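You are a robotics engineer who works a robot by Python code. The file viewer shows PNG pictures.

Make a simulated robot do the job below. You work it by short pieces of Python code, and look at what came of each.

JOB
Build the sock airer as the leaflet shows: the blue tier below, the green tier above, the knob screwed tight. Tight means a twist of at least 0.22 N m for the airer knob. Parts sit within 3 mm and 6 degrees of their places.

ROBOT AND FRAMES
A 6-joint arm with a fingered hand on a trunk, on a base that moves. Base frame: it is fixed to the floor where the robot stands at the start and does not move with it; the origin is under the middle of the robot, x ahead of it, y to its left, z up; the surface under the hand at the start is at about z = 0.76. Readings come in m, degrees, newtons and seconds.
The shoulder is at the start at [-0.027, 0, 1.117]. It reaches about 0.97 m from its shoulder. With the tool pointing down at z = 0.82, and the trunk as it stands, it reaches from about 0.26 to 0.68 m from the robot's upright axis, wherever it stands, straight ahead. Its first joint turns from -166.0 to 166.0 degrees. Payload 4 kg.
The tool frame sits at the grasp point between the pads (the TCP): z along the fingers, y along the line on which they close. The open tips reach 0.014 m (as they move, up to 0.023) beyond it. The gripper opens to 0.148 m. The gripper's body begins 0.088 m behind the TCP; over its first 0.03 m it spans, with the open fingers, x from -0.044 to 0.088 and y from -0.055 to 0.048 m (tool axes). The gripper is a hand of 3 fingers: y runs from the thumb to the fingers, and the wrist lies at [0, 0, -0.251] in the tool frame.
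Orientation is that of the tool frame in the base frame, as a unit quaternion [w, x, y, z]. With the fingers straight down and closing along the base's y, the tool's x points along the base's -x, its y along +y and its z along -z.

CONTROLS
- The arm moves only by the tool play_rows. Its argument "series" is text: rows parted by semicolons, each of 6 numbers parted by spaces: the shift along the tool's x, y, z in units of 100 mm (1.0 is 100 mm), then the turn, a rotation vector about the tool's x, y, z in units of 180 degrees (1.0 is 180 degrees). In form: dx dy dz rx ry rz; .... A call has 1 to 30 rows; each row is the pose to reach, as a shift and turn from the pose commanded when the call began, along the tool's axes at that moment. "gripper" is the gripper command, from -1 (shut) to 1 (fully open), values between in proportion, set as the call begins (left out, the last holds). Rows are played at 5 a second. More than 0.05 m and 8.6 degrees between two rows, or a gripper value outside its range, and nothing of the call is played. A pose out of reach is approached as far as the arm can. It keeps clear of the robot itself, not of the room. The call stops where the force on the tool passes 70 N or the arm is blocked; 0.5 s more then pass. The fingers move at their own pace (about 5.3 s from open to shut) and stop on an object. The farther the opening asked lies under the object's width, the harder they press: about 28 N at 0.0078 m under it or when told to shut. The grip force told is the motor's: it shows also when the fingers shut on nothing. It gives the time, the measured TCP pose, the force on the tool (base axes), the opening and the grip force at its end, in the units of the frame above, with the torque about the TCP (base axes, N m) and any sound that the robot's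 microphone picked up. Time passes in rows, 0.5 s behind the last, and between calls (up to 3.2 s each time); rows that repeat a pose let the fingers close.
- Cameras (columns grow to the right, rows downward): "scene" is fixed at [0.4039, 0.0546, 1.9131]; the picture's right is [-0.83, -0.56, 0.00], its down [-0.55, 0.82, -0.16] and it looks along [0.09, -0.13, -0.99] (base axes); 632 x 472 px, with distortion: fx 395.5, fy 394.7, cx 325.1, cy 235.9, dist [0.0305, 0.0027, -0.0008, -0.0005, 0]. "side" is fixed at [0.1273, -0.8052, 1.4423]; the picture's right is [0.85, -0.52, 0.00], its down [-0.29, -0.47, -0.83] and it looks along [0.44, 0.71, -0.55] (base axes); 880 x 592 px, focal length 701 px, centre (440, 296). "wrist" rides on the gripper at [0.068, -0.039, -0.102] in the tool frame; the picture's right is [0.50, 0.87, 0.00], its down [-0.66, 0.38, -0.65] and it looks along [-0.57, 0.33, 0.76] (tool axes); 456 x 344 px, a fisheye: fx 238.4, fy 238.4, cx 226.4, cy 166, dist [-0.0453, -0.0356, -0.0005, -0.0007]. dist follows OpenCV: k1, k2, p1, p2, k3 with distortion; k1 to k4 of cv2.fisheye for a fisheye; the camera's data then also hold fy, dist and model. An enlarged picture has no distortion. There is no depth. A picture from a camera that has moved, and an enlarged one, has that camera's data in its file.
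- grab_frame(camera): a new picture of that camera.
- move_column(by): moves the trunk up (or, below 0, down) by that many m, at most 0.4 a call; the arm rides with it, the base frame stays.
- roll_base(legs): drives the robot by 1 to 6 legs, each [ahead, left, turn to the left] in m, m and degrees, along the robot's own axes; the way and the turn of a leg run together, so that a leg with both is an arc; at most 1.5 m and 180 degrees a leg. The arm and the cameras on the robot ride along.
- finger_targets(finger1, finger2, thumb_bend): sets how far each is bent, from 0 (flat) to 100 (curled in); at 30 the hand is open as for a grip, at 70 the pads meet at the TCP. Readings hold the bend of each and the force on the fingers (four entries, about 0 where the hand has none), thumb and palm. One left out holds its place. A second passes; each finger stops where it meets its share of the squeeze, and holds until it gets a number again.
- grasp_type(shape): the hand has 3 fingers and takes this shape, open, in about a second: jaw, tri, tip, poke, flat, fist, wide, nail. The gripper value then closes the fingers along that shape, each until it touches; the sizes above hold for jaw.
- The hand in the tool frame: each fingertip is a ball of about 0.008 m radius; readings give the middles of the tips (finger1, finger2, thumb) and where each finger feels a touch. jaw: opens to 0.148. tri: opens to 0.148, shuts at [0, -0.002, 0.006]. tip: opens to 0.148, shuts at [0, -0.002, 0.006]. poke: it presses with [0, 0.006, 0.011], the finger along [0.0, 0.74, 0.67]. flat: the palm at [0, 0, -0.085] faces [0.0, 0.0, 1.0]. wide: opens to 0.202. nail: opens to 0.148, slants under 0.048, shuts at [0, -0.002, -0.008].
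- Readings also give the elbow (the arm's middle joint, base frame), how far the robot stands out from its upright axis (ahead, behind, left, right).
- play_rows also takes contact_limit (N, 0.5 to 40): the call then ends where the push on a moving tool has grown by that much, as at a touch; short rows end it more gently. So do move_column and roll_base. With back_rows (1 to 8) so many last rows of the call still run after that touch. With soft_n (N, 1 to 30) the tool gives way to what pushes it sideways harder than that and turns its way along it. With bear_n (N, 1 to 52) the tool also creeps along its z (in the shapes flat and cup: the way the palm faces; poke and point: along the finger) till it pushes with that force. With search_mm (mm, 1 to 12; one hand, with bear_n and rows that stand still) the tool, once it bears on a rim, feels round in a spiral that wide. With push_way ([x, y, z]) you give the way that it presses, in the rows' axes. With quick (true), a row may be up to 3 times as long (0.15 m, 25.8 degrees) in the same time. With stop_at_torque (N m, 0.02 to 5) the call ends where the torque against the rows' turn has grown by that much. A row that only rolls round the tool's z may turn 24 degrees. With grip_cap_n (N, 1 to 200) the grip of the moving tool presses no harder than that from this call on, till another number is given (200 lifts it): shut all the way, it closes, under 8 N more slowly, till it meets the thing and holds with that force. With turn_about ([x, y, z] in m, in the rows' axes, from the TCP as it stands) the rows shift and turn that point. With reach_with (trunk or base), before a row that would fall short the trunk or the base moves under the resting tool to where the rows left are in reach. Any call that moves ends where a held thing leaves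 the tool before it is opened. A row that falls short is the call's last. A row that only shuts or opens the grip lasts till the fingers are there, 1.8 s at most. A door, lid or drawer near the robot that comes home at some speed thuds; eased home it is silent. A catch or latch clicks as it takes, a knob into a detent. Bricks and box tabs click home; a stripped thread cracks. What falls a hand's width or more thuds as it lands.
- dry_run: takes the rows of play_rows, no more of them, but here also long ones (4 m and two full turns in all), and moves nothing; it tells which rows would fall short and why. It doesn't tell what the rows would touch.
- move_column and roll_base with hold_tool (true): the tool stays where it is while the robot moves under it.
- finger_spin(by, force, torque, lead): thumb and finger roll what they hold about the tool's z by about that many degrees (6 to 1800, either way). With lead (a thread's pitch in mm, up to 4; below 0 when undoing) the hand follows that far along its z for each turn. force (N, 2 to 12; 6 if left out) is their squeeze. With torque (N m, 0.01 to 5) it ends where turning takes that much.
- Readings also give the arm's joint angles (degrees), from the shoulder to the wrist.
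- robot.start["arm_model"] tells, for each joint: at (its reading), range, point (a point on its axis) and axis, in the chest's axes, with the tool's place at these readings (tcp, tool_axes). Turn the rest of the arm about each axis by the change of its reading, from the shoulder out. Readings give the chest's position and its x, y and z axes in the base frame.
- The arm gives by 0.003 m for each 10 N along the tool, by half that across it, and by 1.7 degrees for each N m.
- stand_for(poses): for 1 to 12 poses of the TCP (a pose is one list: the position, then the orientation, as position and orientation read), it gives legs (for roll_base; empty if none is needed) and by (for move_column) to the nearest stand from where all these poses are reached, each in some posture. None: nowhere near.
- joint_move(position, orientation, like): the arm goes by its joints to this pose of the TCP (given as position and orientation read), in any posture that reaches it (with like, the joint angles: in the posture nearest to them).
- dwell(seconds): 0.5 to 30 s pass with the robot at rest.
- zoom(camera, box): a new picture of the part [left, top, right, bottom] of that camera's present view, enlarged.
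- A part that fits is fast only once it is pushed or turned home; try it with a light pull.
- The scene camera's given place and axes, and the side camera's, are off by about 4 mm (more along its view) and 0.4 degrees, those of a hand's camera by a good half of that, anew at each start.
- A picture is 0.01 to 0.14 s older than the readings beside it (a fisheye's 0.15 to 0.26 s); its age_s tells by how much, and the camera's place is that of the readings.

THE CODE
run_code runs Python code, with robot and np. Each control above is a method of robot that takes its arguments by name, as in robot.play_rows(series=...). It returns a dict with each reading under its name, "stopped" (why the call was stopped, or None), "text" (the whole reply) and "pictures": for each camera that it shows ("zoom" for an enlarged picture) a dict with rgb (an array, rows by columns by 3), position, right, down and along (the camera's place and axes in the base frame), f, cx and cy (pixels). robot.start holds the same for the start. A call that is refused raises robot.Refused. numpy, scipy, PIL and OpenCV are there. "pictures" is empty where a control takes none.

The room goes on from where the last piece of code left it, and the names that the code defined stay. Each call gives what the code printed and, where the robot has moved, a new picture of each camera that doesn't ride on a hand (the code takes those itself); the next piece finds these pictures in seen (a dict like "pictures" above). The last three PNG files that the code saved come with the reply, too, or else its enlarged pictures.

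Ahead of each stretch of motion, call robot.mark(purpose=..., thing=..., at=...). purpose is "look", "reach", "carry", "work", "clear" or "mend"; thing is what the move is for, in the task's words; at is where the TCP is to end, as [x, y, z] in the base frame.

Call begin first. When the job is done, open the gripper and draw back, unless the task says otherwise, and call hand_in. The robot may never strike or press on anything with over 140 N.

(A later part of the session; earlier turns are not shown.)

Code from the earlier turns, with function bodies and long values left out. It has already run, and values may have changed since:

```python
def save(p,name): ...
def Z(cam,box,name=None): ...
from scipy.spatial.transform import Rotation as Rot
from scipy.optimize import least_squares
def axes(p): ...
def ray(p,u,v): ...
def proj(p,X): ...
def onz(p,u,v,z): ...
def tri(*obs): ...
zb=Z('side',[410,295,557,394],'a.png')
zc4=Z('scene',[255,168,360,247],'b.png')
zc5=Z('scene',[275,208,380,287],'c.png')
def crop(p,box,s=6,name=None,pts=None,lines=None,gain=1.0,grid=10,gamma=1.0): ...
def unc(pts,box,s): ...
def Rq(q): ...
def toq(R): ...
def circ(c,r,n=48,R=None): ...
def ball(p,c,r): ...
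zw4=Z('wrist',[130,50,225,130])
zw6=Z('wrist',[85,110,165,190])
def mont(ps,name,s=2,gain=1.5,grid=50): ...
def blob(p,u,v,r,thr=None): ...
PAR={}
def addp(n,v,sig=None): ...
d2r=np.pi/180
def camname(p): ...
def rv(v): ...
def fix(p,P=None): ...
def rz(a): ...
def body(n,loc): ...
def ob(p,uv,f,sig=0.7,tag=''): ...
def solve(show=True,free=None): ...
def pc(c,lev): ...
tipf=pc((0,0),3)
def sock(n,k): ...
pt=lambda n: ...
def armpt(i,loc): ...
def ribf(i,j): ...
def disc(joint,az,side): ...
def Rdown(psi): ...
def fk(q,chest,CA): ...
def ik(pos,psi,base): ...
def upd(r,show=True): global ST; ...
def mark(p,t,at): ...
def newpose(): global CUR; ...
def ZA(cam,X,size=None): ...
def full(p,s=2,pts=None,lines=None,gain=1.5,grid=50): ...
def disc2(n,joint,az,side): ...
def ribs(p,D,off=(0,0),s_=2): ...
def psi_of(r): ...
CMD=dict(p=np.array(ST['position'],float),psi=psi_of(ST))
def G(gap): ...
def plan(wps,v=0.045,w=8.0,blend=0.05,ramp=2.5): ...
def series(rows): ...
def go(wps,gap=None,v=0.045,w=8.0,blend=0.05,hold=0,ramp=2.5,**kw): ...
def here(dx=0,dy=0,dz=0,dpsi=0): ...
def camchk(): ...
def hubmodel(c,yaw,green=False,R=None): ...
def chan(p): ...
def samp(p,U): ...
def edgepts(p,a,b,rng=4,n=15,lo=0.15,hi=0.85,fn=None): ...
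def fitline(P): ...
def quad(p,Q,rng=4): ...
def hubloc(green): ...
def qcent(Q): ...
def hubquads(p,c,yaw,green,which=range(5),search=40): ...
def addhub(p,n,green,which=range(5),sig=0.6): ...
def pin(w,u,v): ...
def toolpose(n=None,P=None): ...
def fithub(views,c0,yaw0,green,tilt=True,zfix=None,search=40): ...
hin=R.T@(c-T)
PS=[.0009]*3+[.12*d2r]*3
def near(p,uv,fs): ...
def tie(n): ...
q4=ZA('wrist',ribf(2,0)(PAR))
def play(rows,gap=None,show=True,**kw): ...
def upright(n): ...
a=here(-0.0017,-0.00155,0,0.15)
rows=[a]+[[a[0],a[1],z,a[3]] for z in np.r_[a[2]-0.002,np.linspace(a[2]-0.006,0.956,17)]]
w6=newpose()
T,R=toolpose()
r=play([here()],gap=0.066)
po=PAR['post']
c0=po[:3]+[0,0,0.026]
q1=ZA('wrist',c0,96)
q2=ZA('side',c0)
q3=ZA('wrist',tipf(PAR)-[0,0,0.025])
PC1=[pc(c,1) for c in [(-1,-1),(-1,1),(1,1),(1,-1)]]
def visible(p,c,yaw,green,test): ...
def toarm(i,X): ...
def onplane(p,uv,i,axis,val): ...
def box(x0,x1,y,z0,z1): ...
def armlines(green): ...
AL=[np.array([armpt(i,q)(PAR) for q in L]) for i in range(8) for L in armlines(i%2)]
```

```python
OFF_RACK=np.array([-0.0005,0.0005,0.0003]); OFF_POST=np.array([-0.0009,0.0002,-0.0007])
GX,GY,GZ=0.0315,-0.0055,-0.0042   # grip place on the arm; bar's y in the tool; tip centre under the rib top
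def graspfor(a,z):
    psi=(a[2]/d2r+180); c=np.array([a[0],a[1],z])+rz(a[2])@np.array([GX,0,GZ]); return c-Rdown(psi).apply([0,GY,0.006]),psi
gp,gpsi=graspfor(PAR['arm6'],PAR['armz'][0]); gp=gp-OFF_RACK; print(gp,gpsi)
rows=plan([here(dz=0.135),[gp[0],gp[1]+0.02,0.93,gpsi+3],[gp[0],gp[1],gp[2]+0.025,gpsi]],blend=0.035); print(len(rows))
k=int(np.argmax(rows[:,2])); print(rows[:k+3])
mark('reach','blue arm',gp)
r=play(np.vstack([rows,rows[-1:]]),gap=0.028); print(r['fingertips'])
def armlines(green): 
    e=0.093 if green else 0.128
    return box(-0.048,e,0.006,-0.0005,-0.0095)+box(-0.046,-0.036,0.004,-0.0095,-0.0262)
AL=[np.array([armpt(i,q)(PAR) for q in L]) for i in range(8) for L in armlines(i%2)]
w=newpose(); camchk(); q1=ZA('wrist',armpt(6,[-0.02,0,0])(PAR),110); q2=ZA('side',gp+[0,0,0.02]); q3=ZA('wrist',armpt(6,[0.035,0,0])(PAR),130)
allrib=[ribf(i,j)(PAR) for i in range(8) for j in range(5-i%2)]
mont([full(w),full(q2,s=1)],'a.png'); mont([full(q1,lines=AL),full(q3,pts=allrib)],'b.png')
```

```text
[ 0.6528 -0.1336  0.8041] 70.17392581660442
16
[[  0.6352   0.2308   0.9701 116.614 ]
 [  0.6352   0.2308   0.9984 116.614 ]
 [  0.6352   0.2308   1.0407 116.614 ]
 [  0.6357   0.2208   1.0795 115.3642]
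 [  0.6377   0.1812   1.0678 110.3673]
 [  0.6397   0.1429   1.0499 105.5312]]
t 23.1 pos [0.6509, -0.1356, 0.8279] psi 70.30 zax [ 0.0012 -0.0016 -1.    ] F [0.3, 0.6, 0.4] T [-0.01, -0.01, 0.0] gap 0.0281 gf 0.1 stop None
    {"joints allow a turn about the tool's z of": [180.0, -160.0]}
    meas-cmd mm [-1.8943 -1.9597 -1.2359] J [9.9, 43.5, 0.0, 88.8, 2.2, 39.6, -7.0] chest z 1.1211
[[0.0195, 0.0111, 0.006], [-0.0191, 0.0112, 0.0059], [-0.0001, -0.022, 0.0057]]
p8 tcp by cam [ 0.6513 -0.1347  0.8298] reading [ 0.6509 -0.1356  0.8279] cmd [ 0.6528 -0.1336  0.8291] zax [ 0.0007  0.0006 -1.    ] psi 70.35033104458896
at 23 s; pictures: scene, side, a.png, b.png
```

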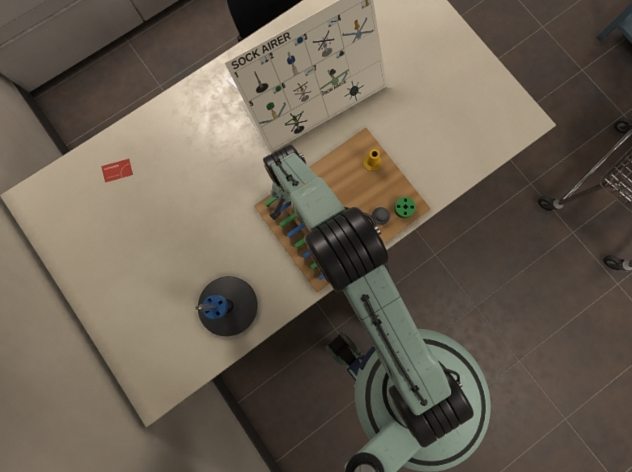

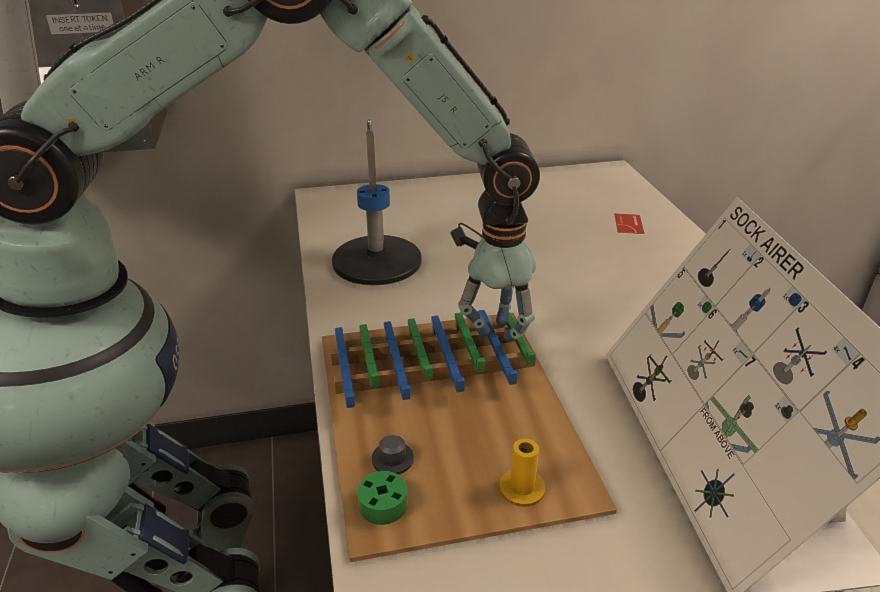

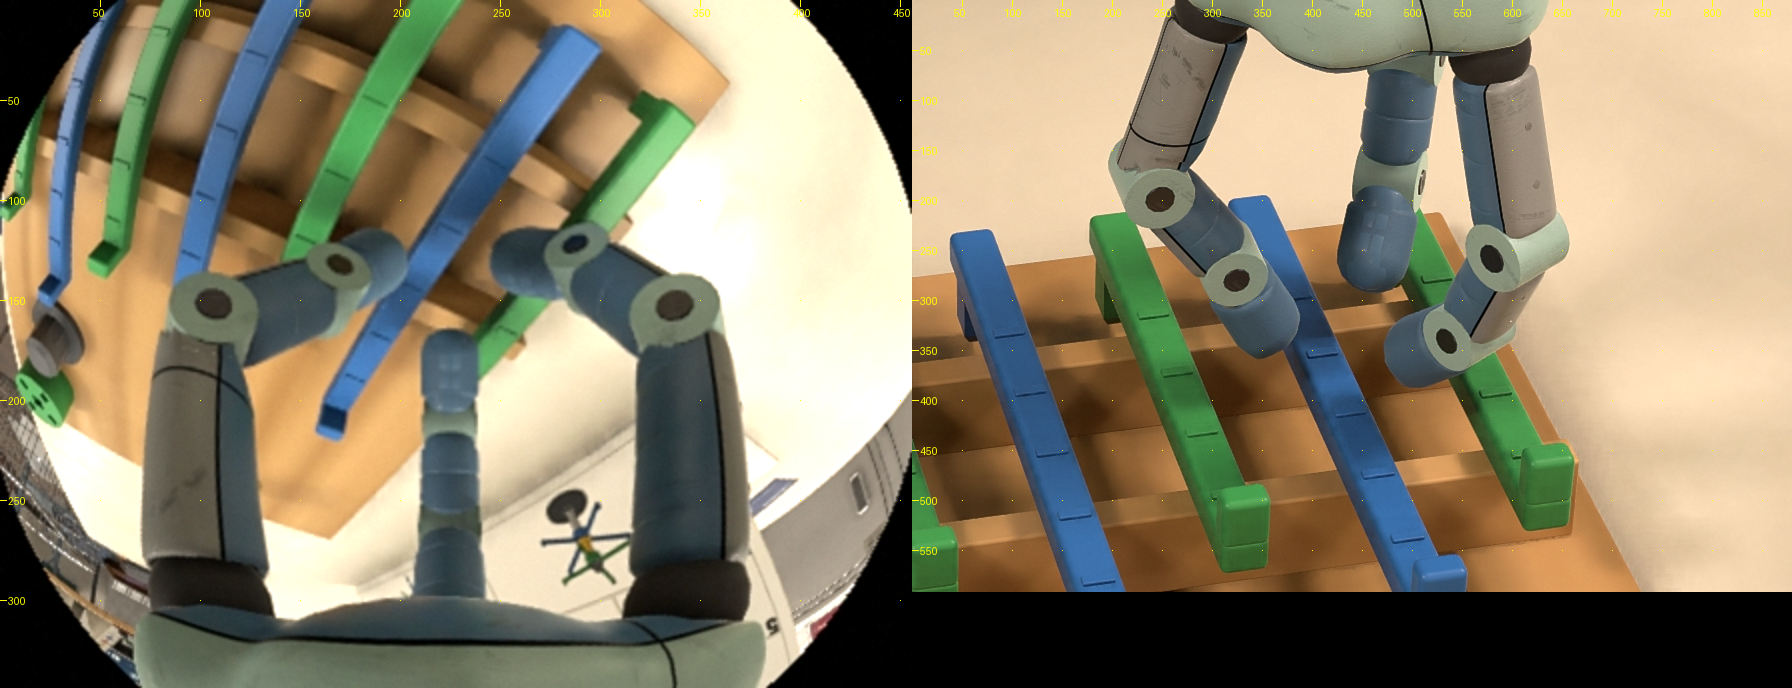

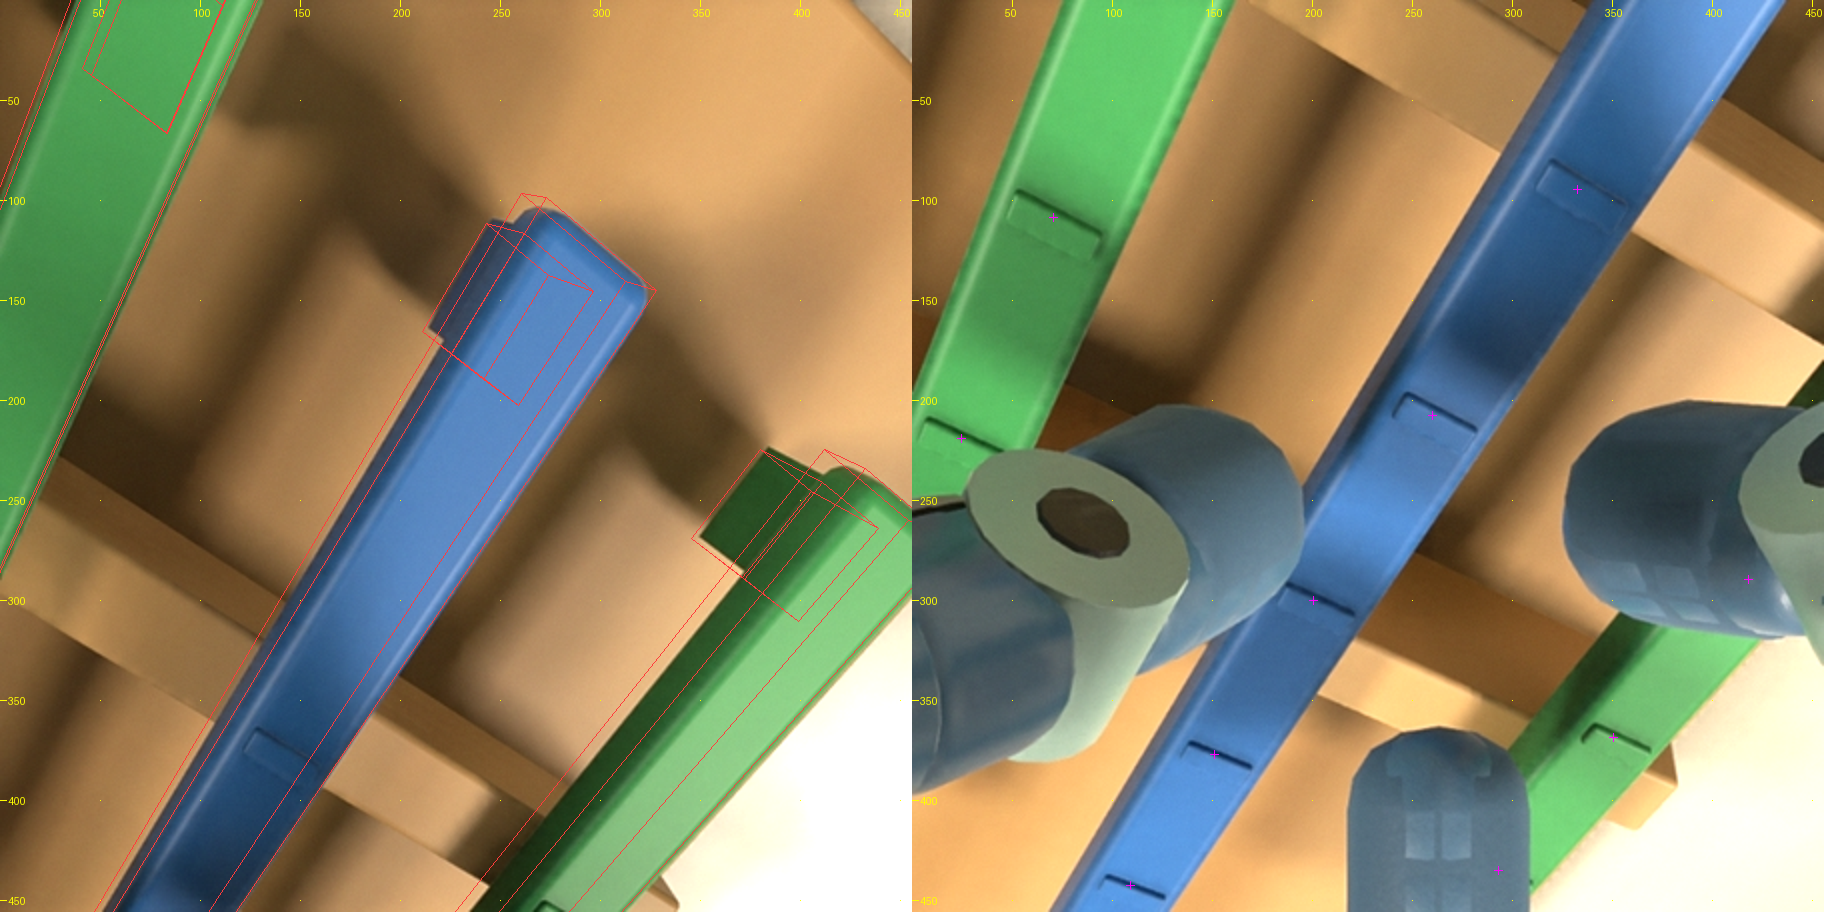

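```python
DIM=np.array([0.006,-0.0005,-0.0095,0.0015,-0.048,-0.0412,-0.0262,0.005,0.004])  # hw zt zb rho xe xc zc px py
def armsil(D,xmax=0.008):
    hw,zt,zb,rho,xe,xc,zc,px_,py_=D; E=[]
    for sy in(-1,1):
        for sz,z in((1,zt-rho),(-1,zb+rho)):
            for x in np.linspace(-0.044,xmax,22): E.append([x,sy*(hw-rho),z, 0,sy,0, 0,0,sz, rho,0])
        for t in (.2,.5,.8): E.append([xe+rho,sy*(hw-rho),(zt-rho)*t+(zb+rho)*(1-t), 0,sy,0, -1,0,0, rho,1])
        for sx in(-1,1):
            for t in np.linspace(.1,.9,8): E.append([xc+sx*px_,sy*py_,zc+(zb-zc)*t, sx,0,0, 0,sy,0, 0,2])
        for t in np.linspace(-.75,.75,10): E.append([xc+t*px_,sy*py_,zc, 0,sy,0, 0,sy*.7,-.7, 0,3])
    for sx in(-1,1):
        for t in np.linspace(-.7,.7,6): E.append([xc+sx*px_,t*py_,zc, sx,0,0, sx*.7,0,-.7, 0,3])
    for sz,z in((1,zt-rho),(-1,zb+rho)):
        for t in np.linspace(-.8,.8,10): E.append([xe+rho,t*(hw-rho),z, -1,0,0, 0,0,sz, rho,1])
    return np.array(E)
def pj(pf,X):
    c=(X-pf['position'])@np.array([pf['right'],pf['down'],pf['along']]).T; return np.c_[pf['cx']+pf['f']*c[:,0]/c[:,2],pf['cy']+pf['f']*c[:,1]/c[:,2]]
def silproj(pf,o,R,E):
    X=o+E[:,:3]@R.T; n1=E[:,3:6]@R.T; n2=E[:,6:9]@R.T; v=pf['position']-X
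    ok=(n1*v).sum(1)*(n2*v).sum(1)<0
    e=np.cross(n1,n2); m=np.cross(e,v); m/=np.linalg.norm(m,axis=1)[:,None]; m*=np.sign((m*(n1+n2)).sum(1))[:,None]
    S=X+m*E[:,9:10]; U=pj(pf,S); t=pj(pf,S+e*1e-4)-U; t/=np.linalg.norm(t,axis=1)[:,None]; N=np.c_[-t[:,1],t[:,0]]; N*=np.sign((N*(pj(pf,S+m*1e-4)-U)).sum(1))[:,None]
    return U,N,ok
def hue(S,green): 
    return (S[...,1]-np.maximum(S[...,0],S[...,2]))/(S[...,1]+8) if green else (S[...,2]-np.maximum(S[...,0],S[...,1]))/(S[...,2]+8)
def detect(p,U,N,ok,green,rng,anyedge=False):
    H,W=p['rgb'].shape[:2]; ok=ok&(U[:,0]>4)&(U[:,0]<W-5)&(U[:,1]>4)&(U[:,1]<H-5)
    off=np.arange(-rng-3,rng+3.01,0.25); S=samp(p,U[:,None]+off[None,:,None]*N[:,None]); h=hue(S,green)
    g=np.linalg.norm(S[:,14:-10]-S[:,10:-14],axis=2); o=off[12:-12]
    good=(h[:,:-24]>0.17)&((h[:,24:]<0.08)|anyedge); k=np.argmax(g*good,1); out=np.zeros(len(U))
    for i in range(len(U)):
        if not good[i,k[i]] or g[i,k[i]]<4 or k[i] in(0,len(o)-1): ok[i]=False; continue
        sl=slice(max(k[i]-5,0),k[i]+6); wv=np.clip(g[i,sl]-0.6*g[i,k[i]],0,None); out[i]=o[sl]@wv/wv.sum()
    return U+out[:,None]*N,ok
def fitarm(views,o,R,green,sig=(0.004,0.004,0.004,0.05,0.05,0.05),rngs=(16,7,3),anyedge=False,quiet=False):
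    x=np.zeros(6); sig=np.array(sig); o=np.array(o); piv=np.array([GX,0,-0.005])
    def pose(x): R2=R@rv(x[3:]); return o+R@(x[:3]+piv)-R2@piv,R2
    V=[(p,fix(p),armsil(DIM,xm)) for p,xm in views]
    for it,rng in enumerate(rngs):
        Dd=[]
        for p,pf,E in V:
            U,N,ok=silproj(pf,*pose(x),E); Q,ok=detect(p,U,N,ok,green,rng,anyedge and it==len(rngs)-1); Dd.append((pf,E[ok],Q[ok],N[ok])); p['_det']=Q[ok]
        def res(x): return np.r_[np.concatenate([((silproj(pf,*pose(x),E)[0]-Q)*N).sum(1)/0.5 for pf,E,Q,N in Dd]),x/sig]
        S=least_squares(res,x,x_scale=sig,loss='soft_l1' if it<len(rngs)-1 else 'cauchy'); x=S.x
    o2,R2=pose(x)
    if not quiet: print('  arm fit n',[np.bincount(d[1][:,10].astype(int),minlength=4).tolist() for d in Dd],'med px %.2f'%(np.median(np.abs(S.fun))*.5),'d mm',x[:3]*1e3,'deg',x[3:]/d2r)
    return o2,R2,Dd
def rackpose(i): a=PAR['arm%d'%i]; return np.array([a[0],a[1],PAR['armz'][0]]),rz(a[2])
# joint fit of dimensions: arms 5,6,7 seen from wrist (now and earlier), side and scene; each picture may shift a little
VS=[(q1,6),(q1,7),(q3,6),(zb,5),(zb,6),(zb,7),(zb,4),(zc4,5),(zc4,6),(zc4,7),(zw6,4),(zw6,5),(zw6,6),(zw6,7),(zw4,0),(zw4,1),(zw4,2),(q4,0),(q4,1),(q4,2)]
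DD=[(fitarm([(p,0.008 if p is not q3 else 0.03)],*rackpose(i),i%2,sig=(.002,.002,.002,1e-4,1e-4,.005),rngs=(8,4),quiet=True)[2][0],i) for p,i in VS]
def res(x):
    D=x[:9]; o=[]
    for j,((pf,E,Q,N),i) in enumerate(DD):
        oo,RR=rackpose(i); xm=0.008 if VS[j][0] is not q3 else 0.03
        o.append(((silproj(pf,oo+x[9+3*j:12+3*j],RR,armsil(D,xm)[IDX[j]])[0]-Q)*N).sum(1)/0.4)
    return np.r_[np.concatenate(o),x[9:]/0.0005,(D-DIM)/np.array([.001,.0002,.001,.001,.001,.001,.002,.0003,.0003])]
IDX=[[int(np.argmin(np.abs(armsil(DIM,0.008 if VS[j][0] is not q3 else 0.03)-e).sum(1))) for e in d[0][1]] for j,d in enumerate(DD)]
S=least_squares(res,np.r_[DIM,np.zeros(3*len(DD))],x_scale=1e-3,loss='soft_l1',max_nfev=15); print(S.x[:9]*1000,np.median(np.abs(S.fun))); print(S.x[9:].reshape(-1,3)*1000)
```

```text
[  5.8139   0.0624  -9.6819   1.4949 -47.7568 -41.5873 -27.6812   4.9774   3.7103] 0.4368386253833738
[[-0.161   0.075   2.1691]
 [-0.1088  0.0867  1.9935]
 [ 0.4809 -0.149  -0.0721]
 [ 0.215  -0.2179 -0.0301]
 [ 0.1163 -0.093  -0.0821]
 [ 0.2006 -0.1668 -0.0646]
 [ 0.362   0.0575 -0.2533]
 [ 0.2198 -0.392   0.0637]
 [ 0.0887 -0.1666  0.0401]
 [ 0.2605 -0.1988  0.1212]
 [-0.3814  0.0938 -0.1723]
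 [-0.3342  0.0656 -0.1023]
 [-0.3772  0.137  -0.2509]
 [-0.1595  0.037  -0.3449]
 [ 0.2608 -0.4407  0.006 ]
 [-0.1511 -0.0077 -0.1953]
 [-0.0554  0.0651 -0.2739]
 [ 0.5982  0.702  -0.2458]
 [-0.1407  0.7286 -0.2334]
 [-0.3341  0.1548 -0.2235]]
at 23 s; pictures: none, as the robot has not moved
```

```python
DIM=S.x[:9].copy(); GZ=-0.0045
def rackcheck(i):
    w=newpose(); T,R=toolpose(); qa=ZA('wrist',armpt(i,[-0.02,0,0])(PAR),110); qb=ZA('wrist',armpt(i,[0.02,0,0])(PAR),110)
    o,Ra,_=fitarm([(qa,0.02),(qb,0.03)],*rackpose(i),i%2,sig=(.004,.004,.0015,1e-4,1e-4,.03))
    g,psi=graspfor([o[0],o[1],np.arctan2(Ra[1,0],Ra[0,0])],o[2]); dpsi=(psi-np.degrees(np.arctan2(R[1,0],R[0,0]))+180)%360-180
    print('to grasp mm',(g-T)*1000,'dpsi %.2f'%dpsi); return g-T,dpsi,qa
d,dpsi,qa=rackcheck(6)
assert np.abs(d-[0,0,-0.025]).max()<0.004
play([here(d[0]*.7,d[1]*.7,d[2]*.3,dpsi*.7),here(d[0],d[1],d[2]*.7,dpsi),here(*d,dpsi)],contact_limit=5)
r=play([here()],gap=0.0,grip_cap_n=14); print(r['fingertips'],r['bend'],r['finger forces'])
w=newpose(); T,R=toolpose(); qa=ZA('wrist',armpt(6,[-0.02,0,0])(PAR),110); q2=ZA('side',gp+[0,0,0.0])
mont([full(w),full(qa)],'a.png'); mont([full(q2)],'b.png')
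```

```text
arm fit n [[39, 13, 5, 12], [20, 0, 0, 0]] med px 0.18 d mm [-0.0093 -0.1766  2.2302] deg [-0.0003 -0.0001  0.0259]
to grasp mm [  0.8184   1.6299 -23.401 ] dpsi -0.15
t 24.4 pos [0.6528, -0.1318, 0.8048] psi 70.30 zax [ 0.0012 -0.0016 -1.    ] F [0.1, 0.6, -0.1] T [0.04, -0.01, 0.03] gap 0.0281 gf 0.1 stop None
    {"joints allow a turn about the tool's z of": [180.0, -160.0]}
    meas-cmd mm [-0.8127  0.2105 -0.9349] J [9.6, 46.1, 0.0, 88.2, 2.2, 37.6, -6.7] chest z 1.1211
t 26.1 pos [0.6526, -0.1317, 0.805] psi 70.30 zax [ 0.0012 -0.0016 -1.    ] F [-0.8, -0.9, 0.6] T [0.0, -0.02, 0.01] gap 0.0151 gf 13.6 stop None
    {'mean force': [-0.16, 0.05, -0.08], 'touch': [[0.0027, 0.0033, 0.0038], [-0.0035, 0.0031, 0.0032], [0.0005, -0.0114, 0.0047]], "joints allow a turn about the tool's z of": [180.0, -160.0]}
    meas-cmd mm [-1.0127  0.3105 -0.7349] J [9.6, 46.1, 0.0, 88.3, 2.2, 37.6, -6.7] chest z 1.1211
[[0.0044, 0.0059, 0.0029], [-0.0063, 0.0058, 0.0034], [0.0003, -0.0169, 0.006]] [71.0, 71.0, 65.0] [11.7, 10.3, 0.1, 0.1, 13.2, 0.0]
at 26 s; pictures: scene, side, a.png, b.png
```

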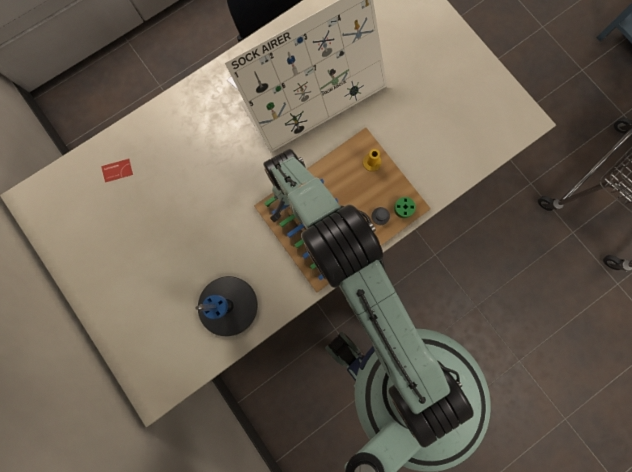

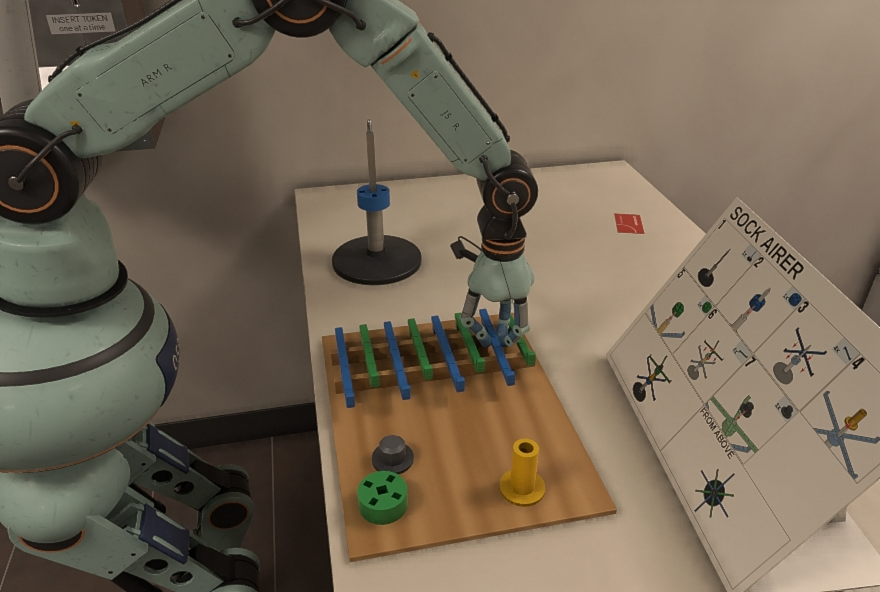

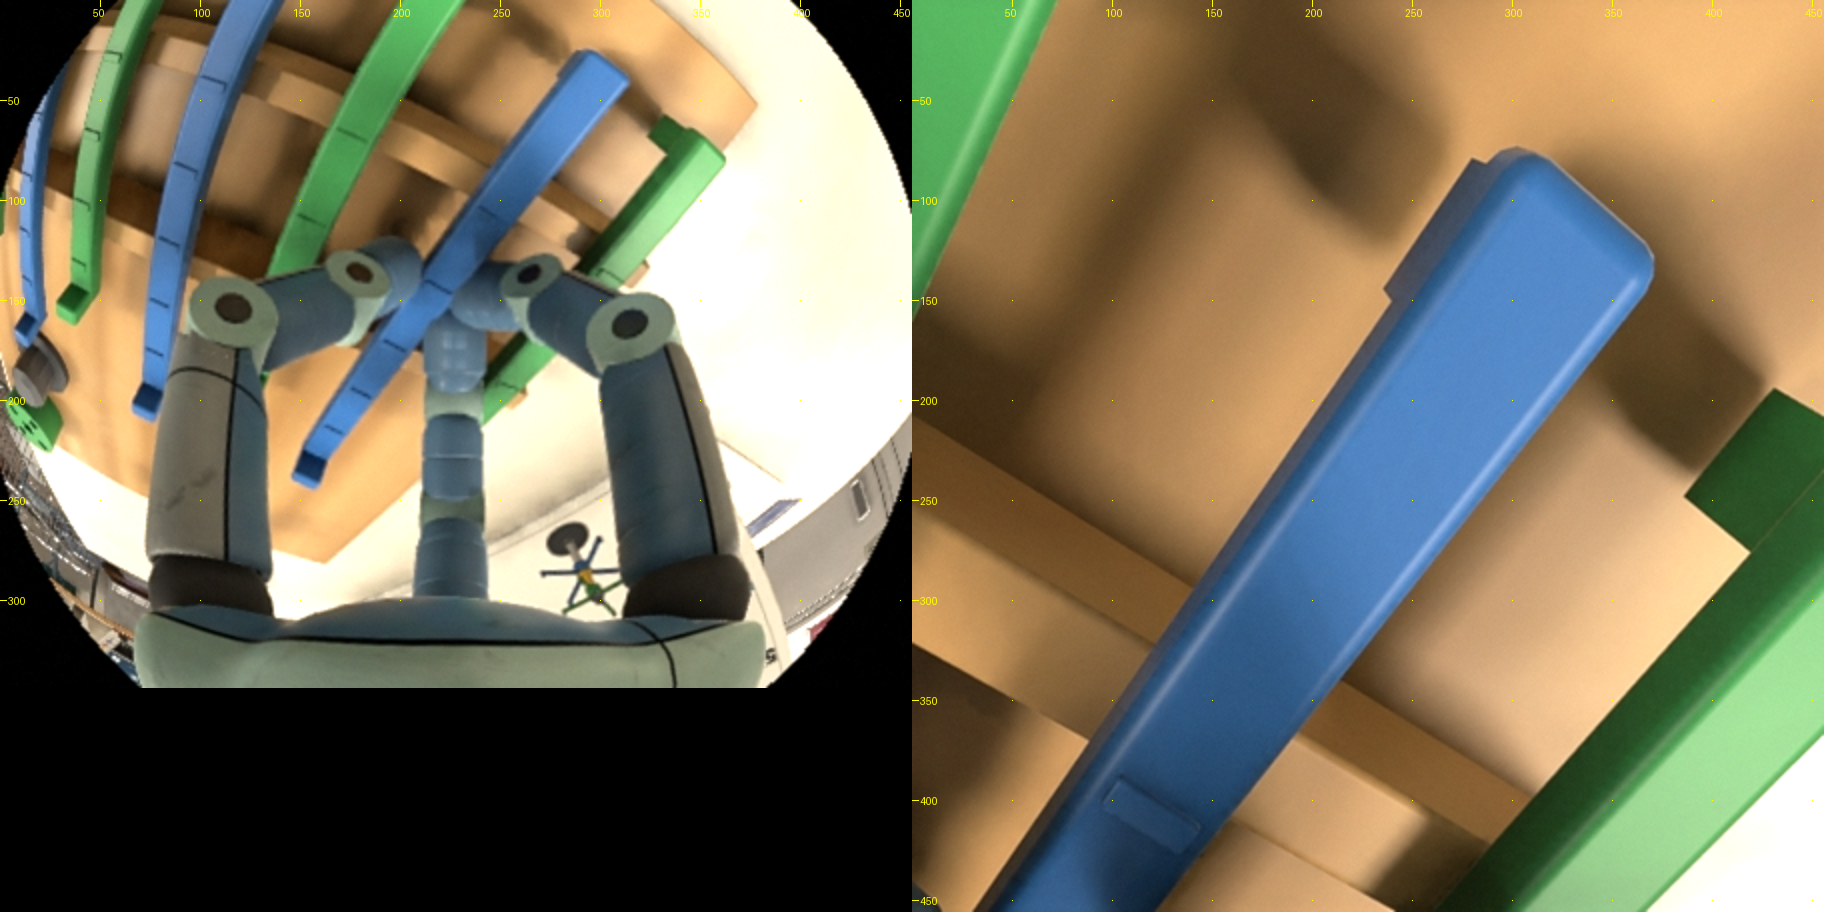

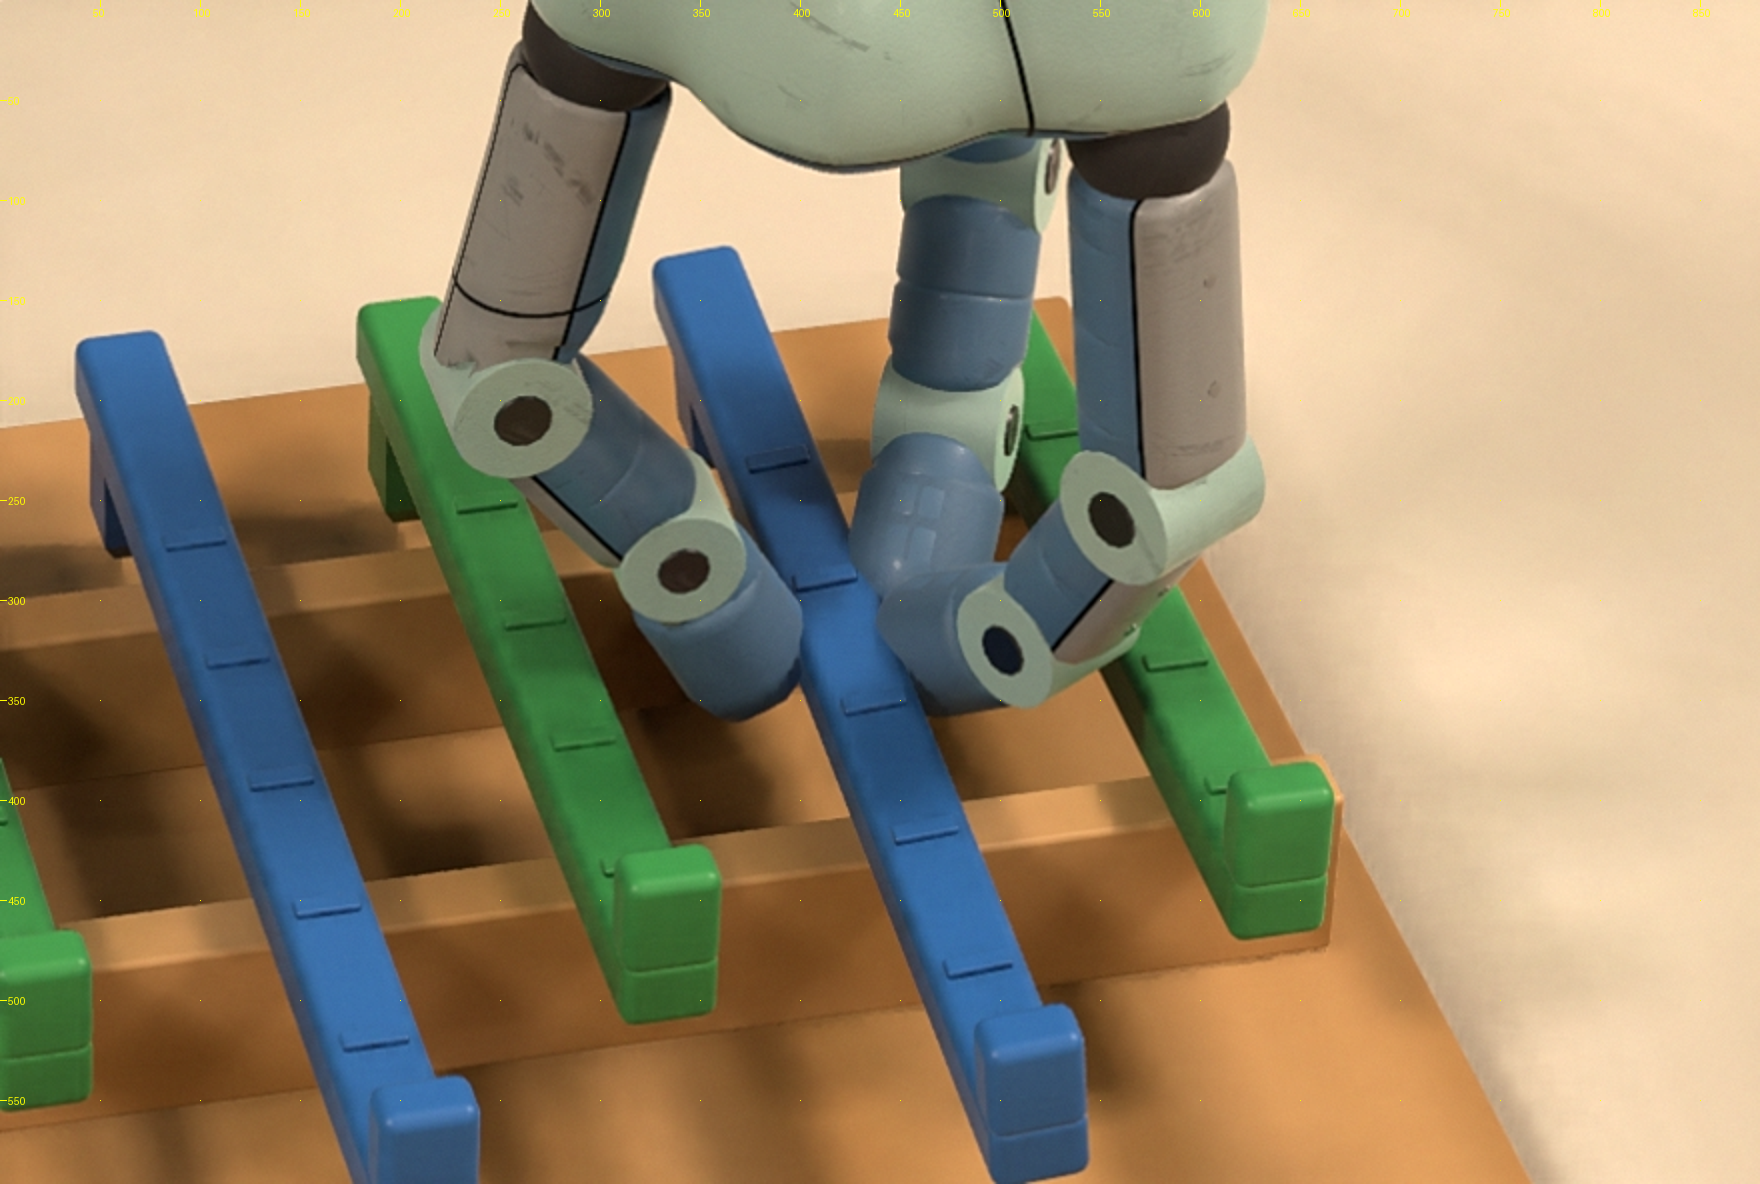

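```python
o,Ra,_=fitarm([(qa,0.012)],*rackpose(6),0,sig=(.004,.004,.004,.2,.05,.05),rngs=(30,12,5,3))
o,Ra,_=fitarm([(qa,0.012),(q2,0.0)],o,Ra,0,sig=(.004,.004,.004,.2,.05,.05),rngs=(12,5,3))
print(Rot.from_matrix(rackpose(6)[1].T@Ra).as_rotvec()/d2r)
crop(qa,(0,0,456,456),2,'a.png',pts=qa['_det'],gain=1.5,grid=0)
```

```text
arm fit n [[27, 13, 0, 0]] med px 0.13 d mm [ 1.1906  1.4219 -0.0593] deg [17.9125  5.4674 -0.8031]
  arm fit n [[28, 13, 3, 6], [42, 1, 4, 10]] med px 0.61 d mm [ 0.063   0.148  -3.6981] deg [-2.9877  2.4459  0.2757]
[14.9597  7.8591 -0.0047]
at 26 s; pictures: a.png
```

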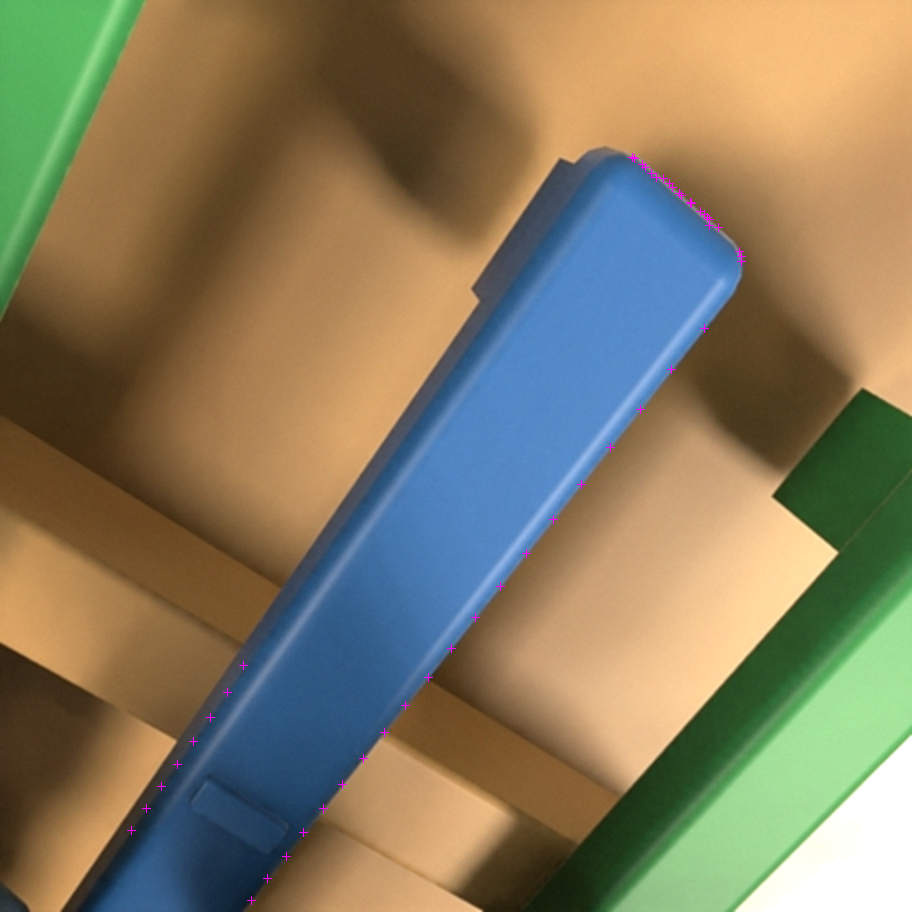

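```python
def hue(S,green): 
    a=S[...,1] if green else S[...,2]; return (a-S[...,0])/(a+S[...,0]+6)
def detect(p,U,N,ok,green,rng,anyedge=False):
    H,W=p['rgb'].shape[:2]; ok=ok&(U[:,0]>4)&(U[:,0]<W-5)&(U[:,1]>4)&(U[:,1]<H-5)
    off=np.arange(-rng-3,rng+3.01,0.25); S=samp(p,U[:,None]+off[None,:,None]*N[:,None]); h=hue(S,green)
    g=np.linalg.norm(S[:,14:-10]-S[:,10:-14],axis=2); o=off[12:-12]; hi,ho=h[:,:-24],h[:,24:]
    good=((hi>-0.08)&(ho<0.02)&(hi-ho>0.1))|anyedge; k=np.argmax(g*good,1); out=np.zeros(len(U))
    for i in range(len(U)):
        if not good[i,k[i]] or g[i,k[i]]<3 or k[i] in(0,len(o)-1): ok[i]=False; continue
        sl=slice(max(k[i]-5,0),k[i]+6); wv=np.clip(g[i,sl]-0.6*g[i,k[i]],0,None); out[i]=o[sl]@wv/wv.sum()
    return U+out[:,None]*N,ok
o,Ra,_=fitarm([(qa,0.012)],*rackpose(6),0,sig=(.004,.004,.004,.1,.02,.05),rngs=(30,12,5,3))
mark('mend','blue arm',CMD['p'])
def fing(r): print('   tips',r['fingertips'],'bend',r['bend'],'ff',r['finger forces'])
r=upd(robot.finger_targets(finger1=63.5,finger2=63.5)); fing(r)
r=upd(robot.finger_targets(thumb_bend=72)); fing(r)
w=newpose(); T,R=toolpose(); qa=ZA('wrist',armpt(6,[-0.02,0,0])(PAR),110); q2=ZA('side',gp+[0,0,0.0])
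o,Ra,_=fitarm([(qa,0.004)],*rackpose(6),0,sig=(.004,.004,.004,.1,.02,.05),rngs=(30,12,5,3))
mont([full(w),crop(qa,(0,0,456,456),2,pts=qa['_det'],gain=1.5,grid=0)],'a.png'); mont([full(q2)],'b.png')
```

```text
arm fit n [[38, 13, 1, 12]] med px 0.27 d mm [ 1.0659  1.4776 -1.7496] deg [7.0585 6.8506 0.0924]
t 27.4 pos [0.6526, -0.1317, 0.8051] psi 70.30 zax [ 0.0012 -0.0016 -1.    ] F [-0.3, 0.1, -1.3] T [0.02, 0.02, 0.01] gap 0.0195 gf 0.1 stop None
    {'mean force': [-0.03, 0.29, 0.06]}
   tips [[0.0183, 0.0122, 0.0049], [-0.018, 0.0117, 0.0031], [0.0003, -0.0169, 0.006]] bend [63.0, 64.0, 65.0] ff [0.0, 0.0, 0.0, 0.0, 0.1, 0.0]
t 28.6 pos [0.6528, -0.1315, 0.8054] psi 70.30 zax [ 0.0012 -0.0016 -1.    ] F [0.2, 0.6, 1.1] T [-0.04, 0.01, -0.05] gap 0.0139 gf 14.4 stop None
    {'mean force': [-0.39, -0.02, 1.42], 'touch': [[0.0181, 0.0075, 0.0052], [-0.0185, 0.0068, 0.0059], [-0.0003, -0.0048, 0.0061]]}
   tips [[0.0182, 0.0128, 0.0053], [-0.0178, 0.0131, 0.0056], [0.0006, -0.0099, 0.0053]] bend [62.0, 62.0, 69.0] ff [7.6, 6.8, 0.0, 0.0, 14.7, 0.0]
  arm fit n [[7, 7, 16, 10]] med px 0.63 d mm [ 0.7794  9.4667 -1.7612] deg [ 9.2236 -0.7685  3.8902]
at 29 s; pictures: scene, side, a.png, b.png
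```

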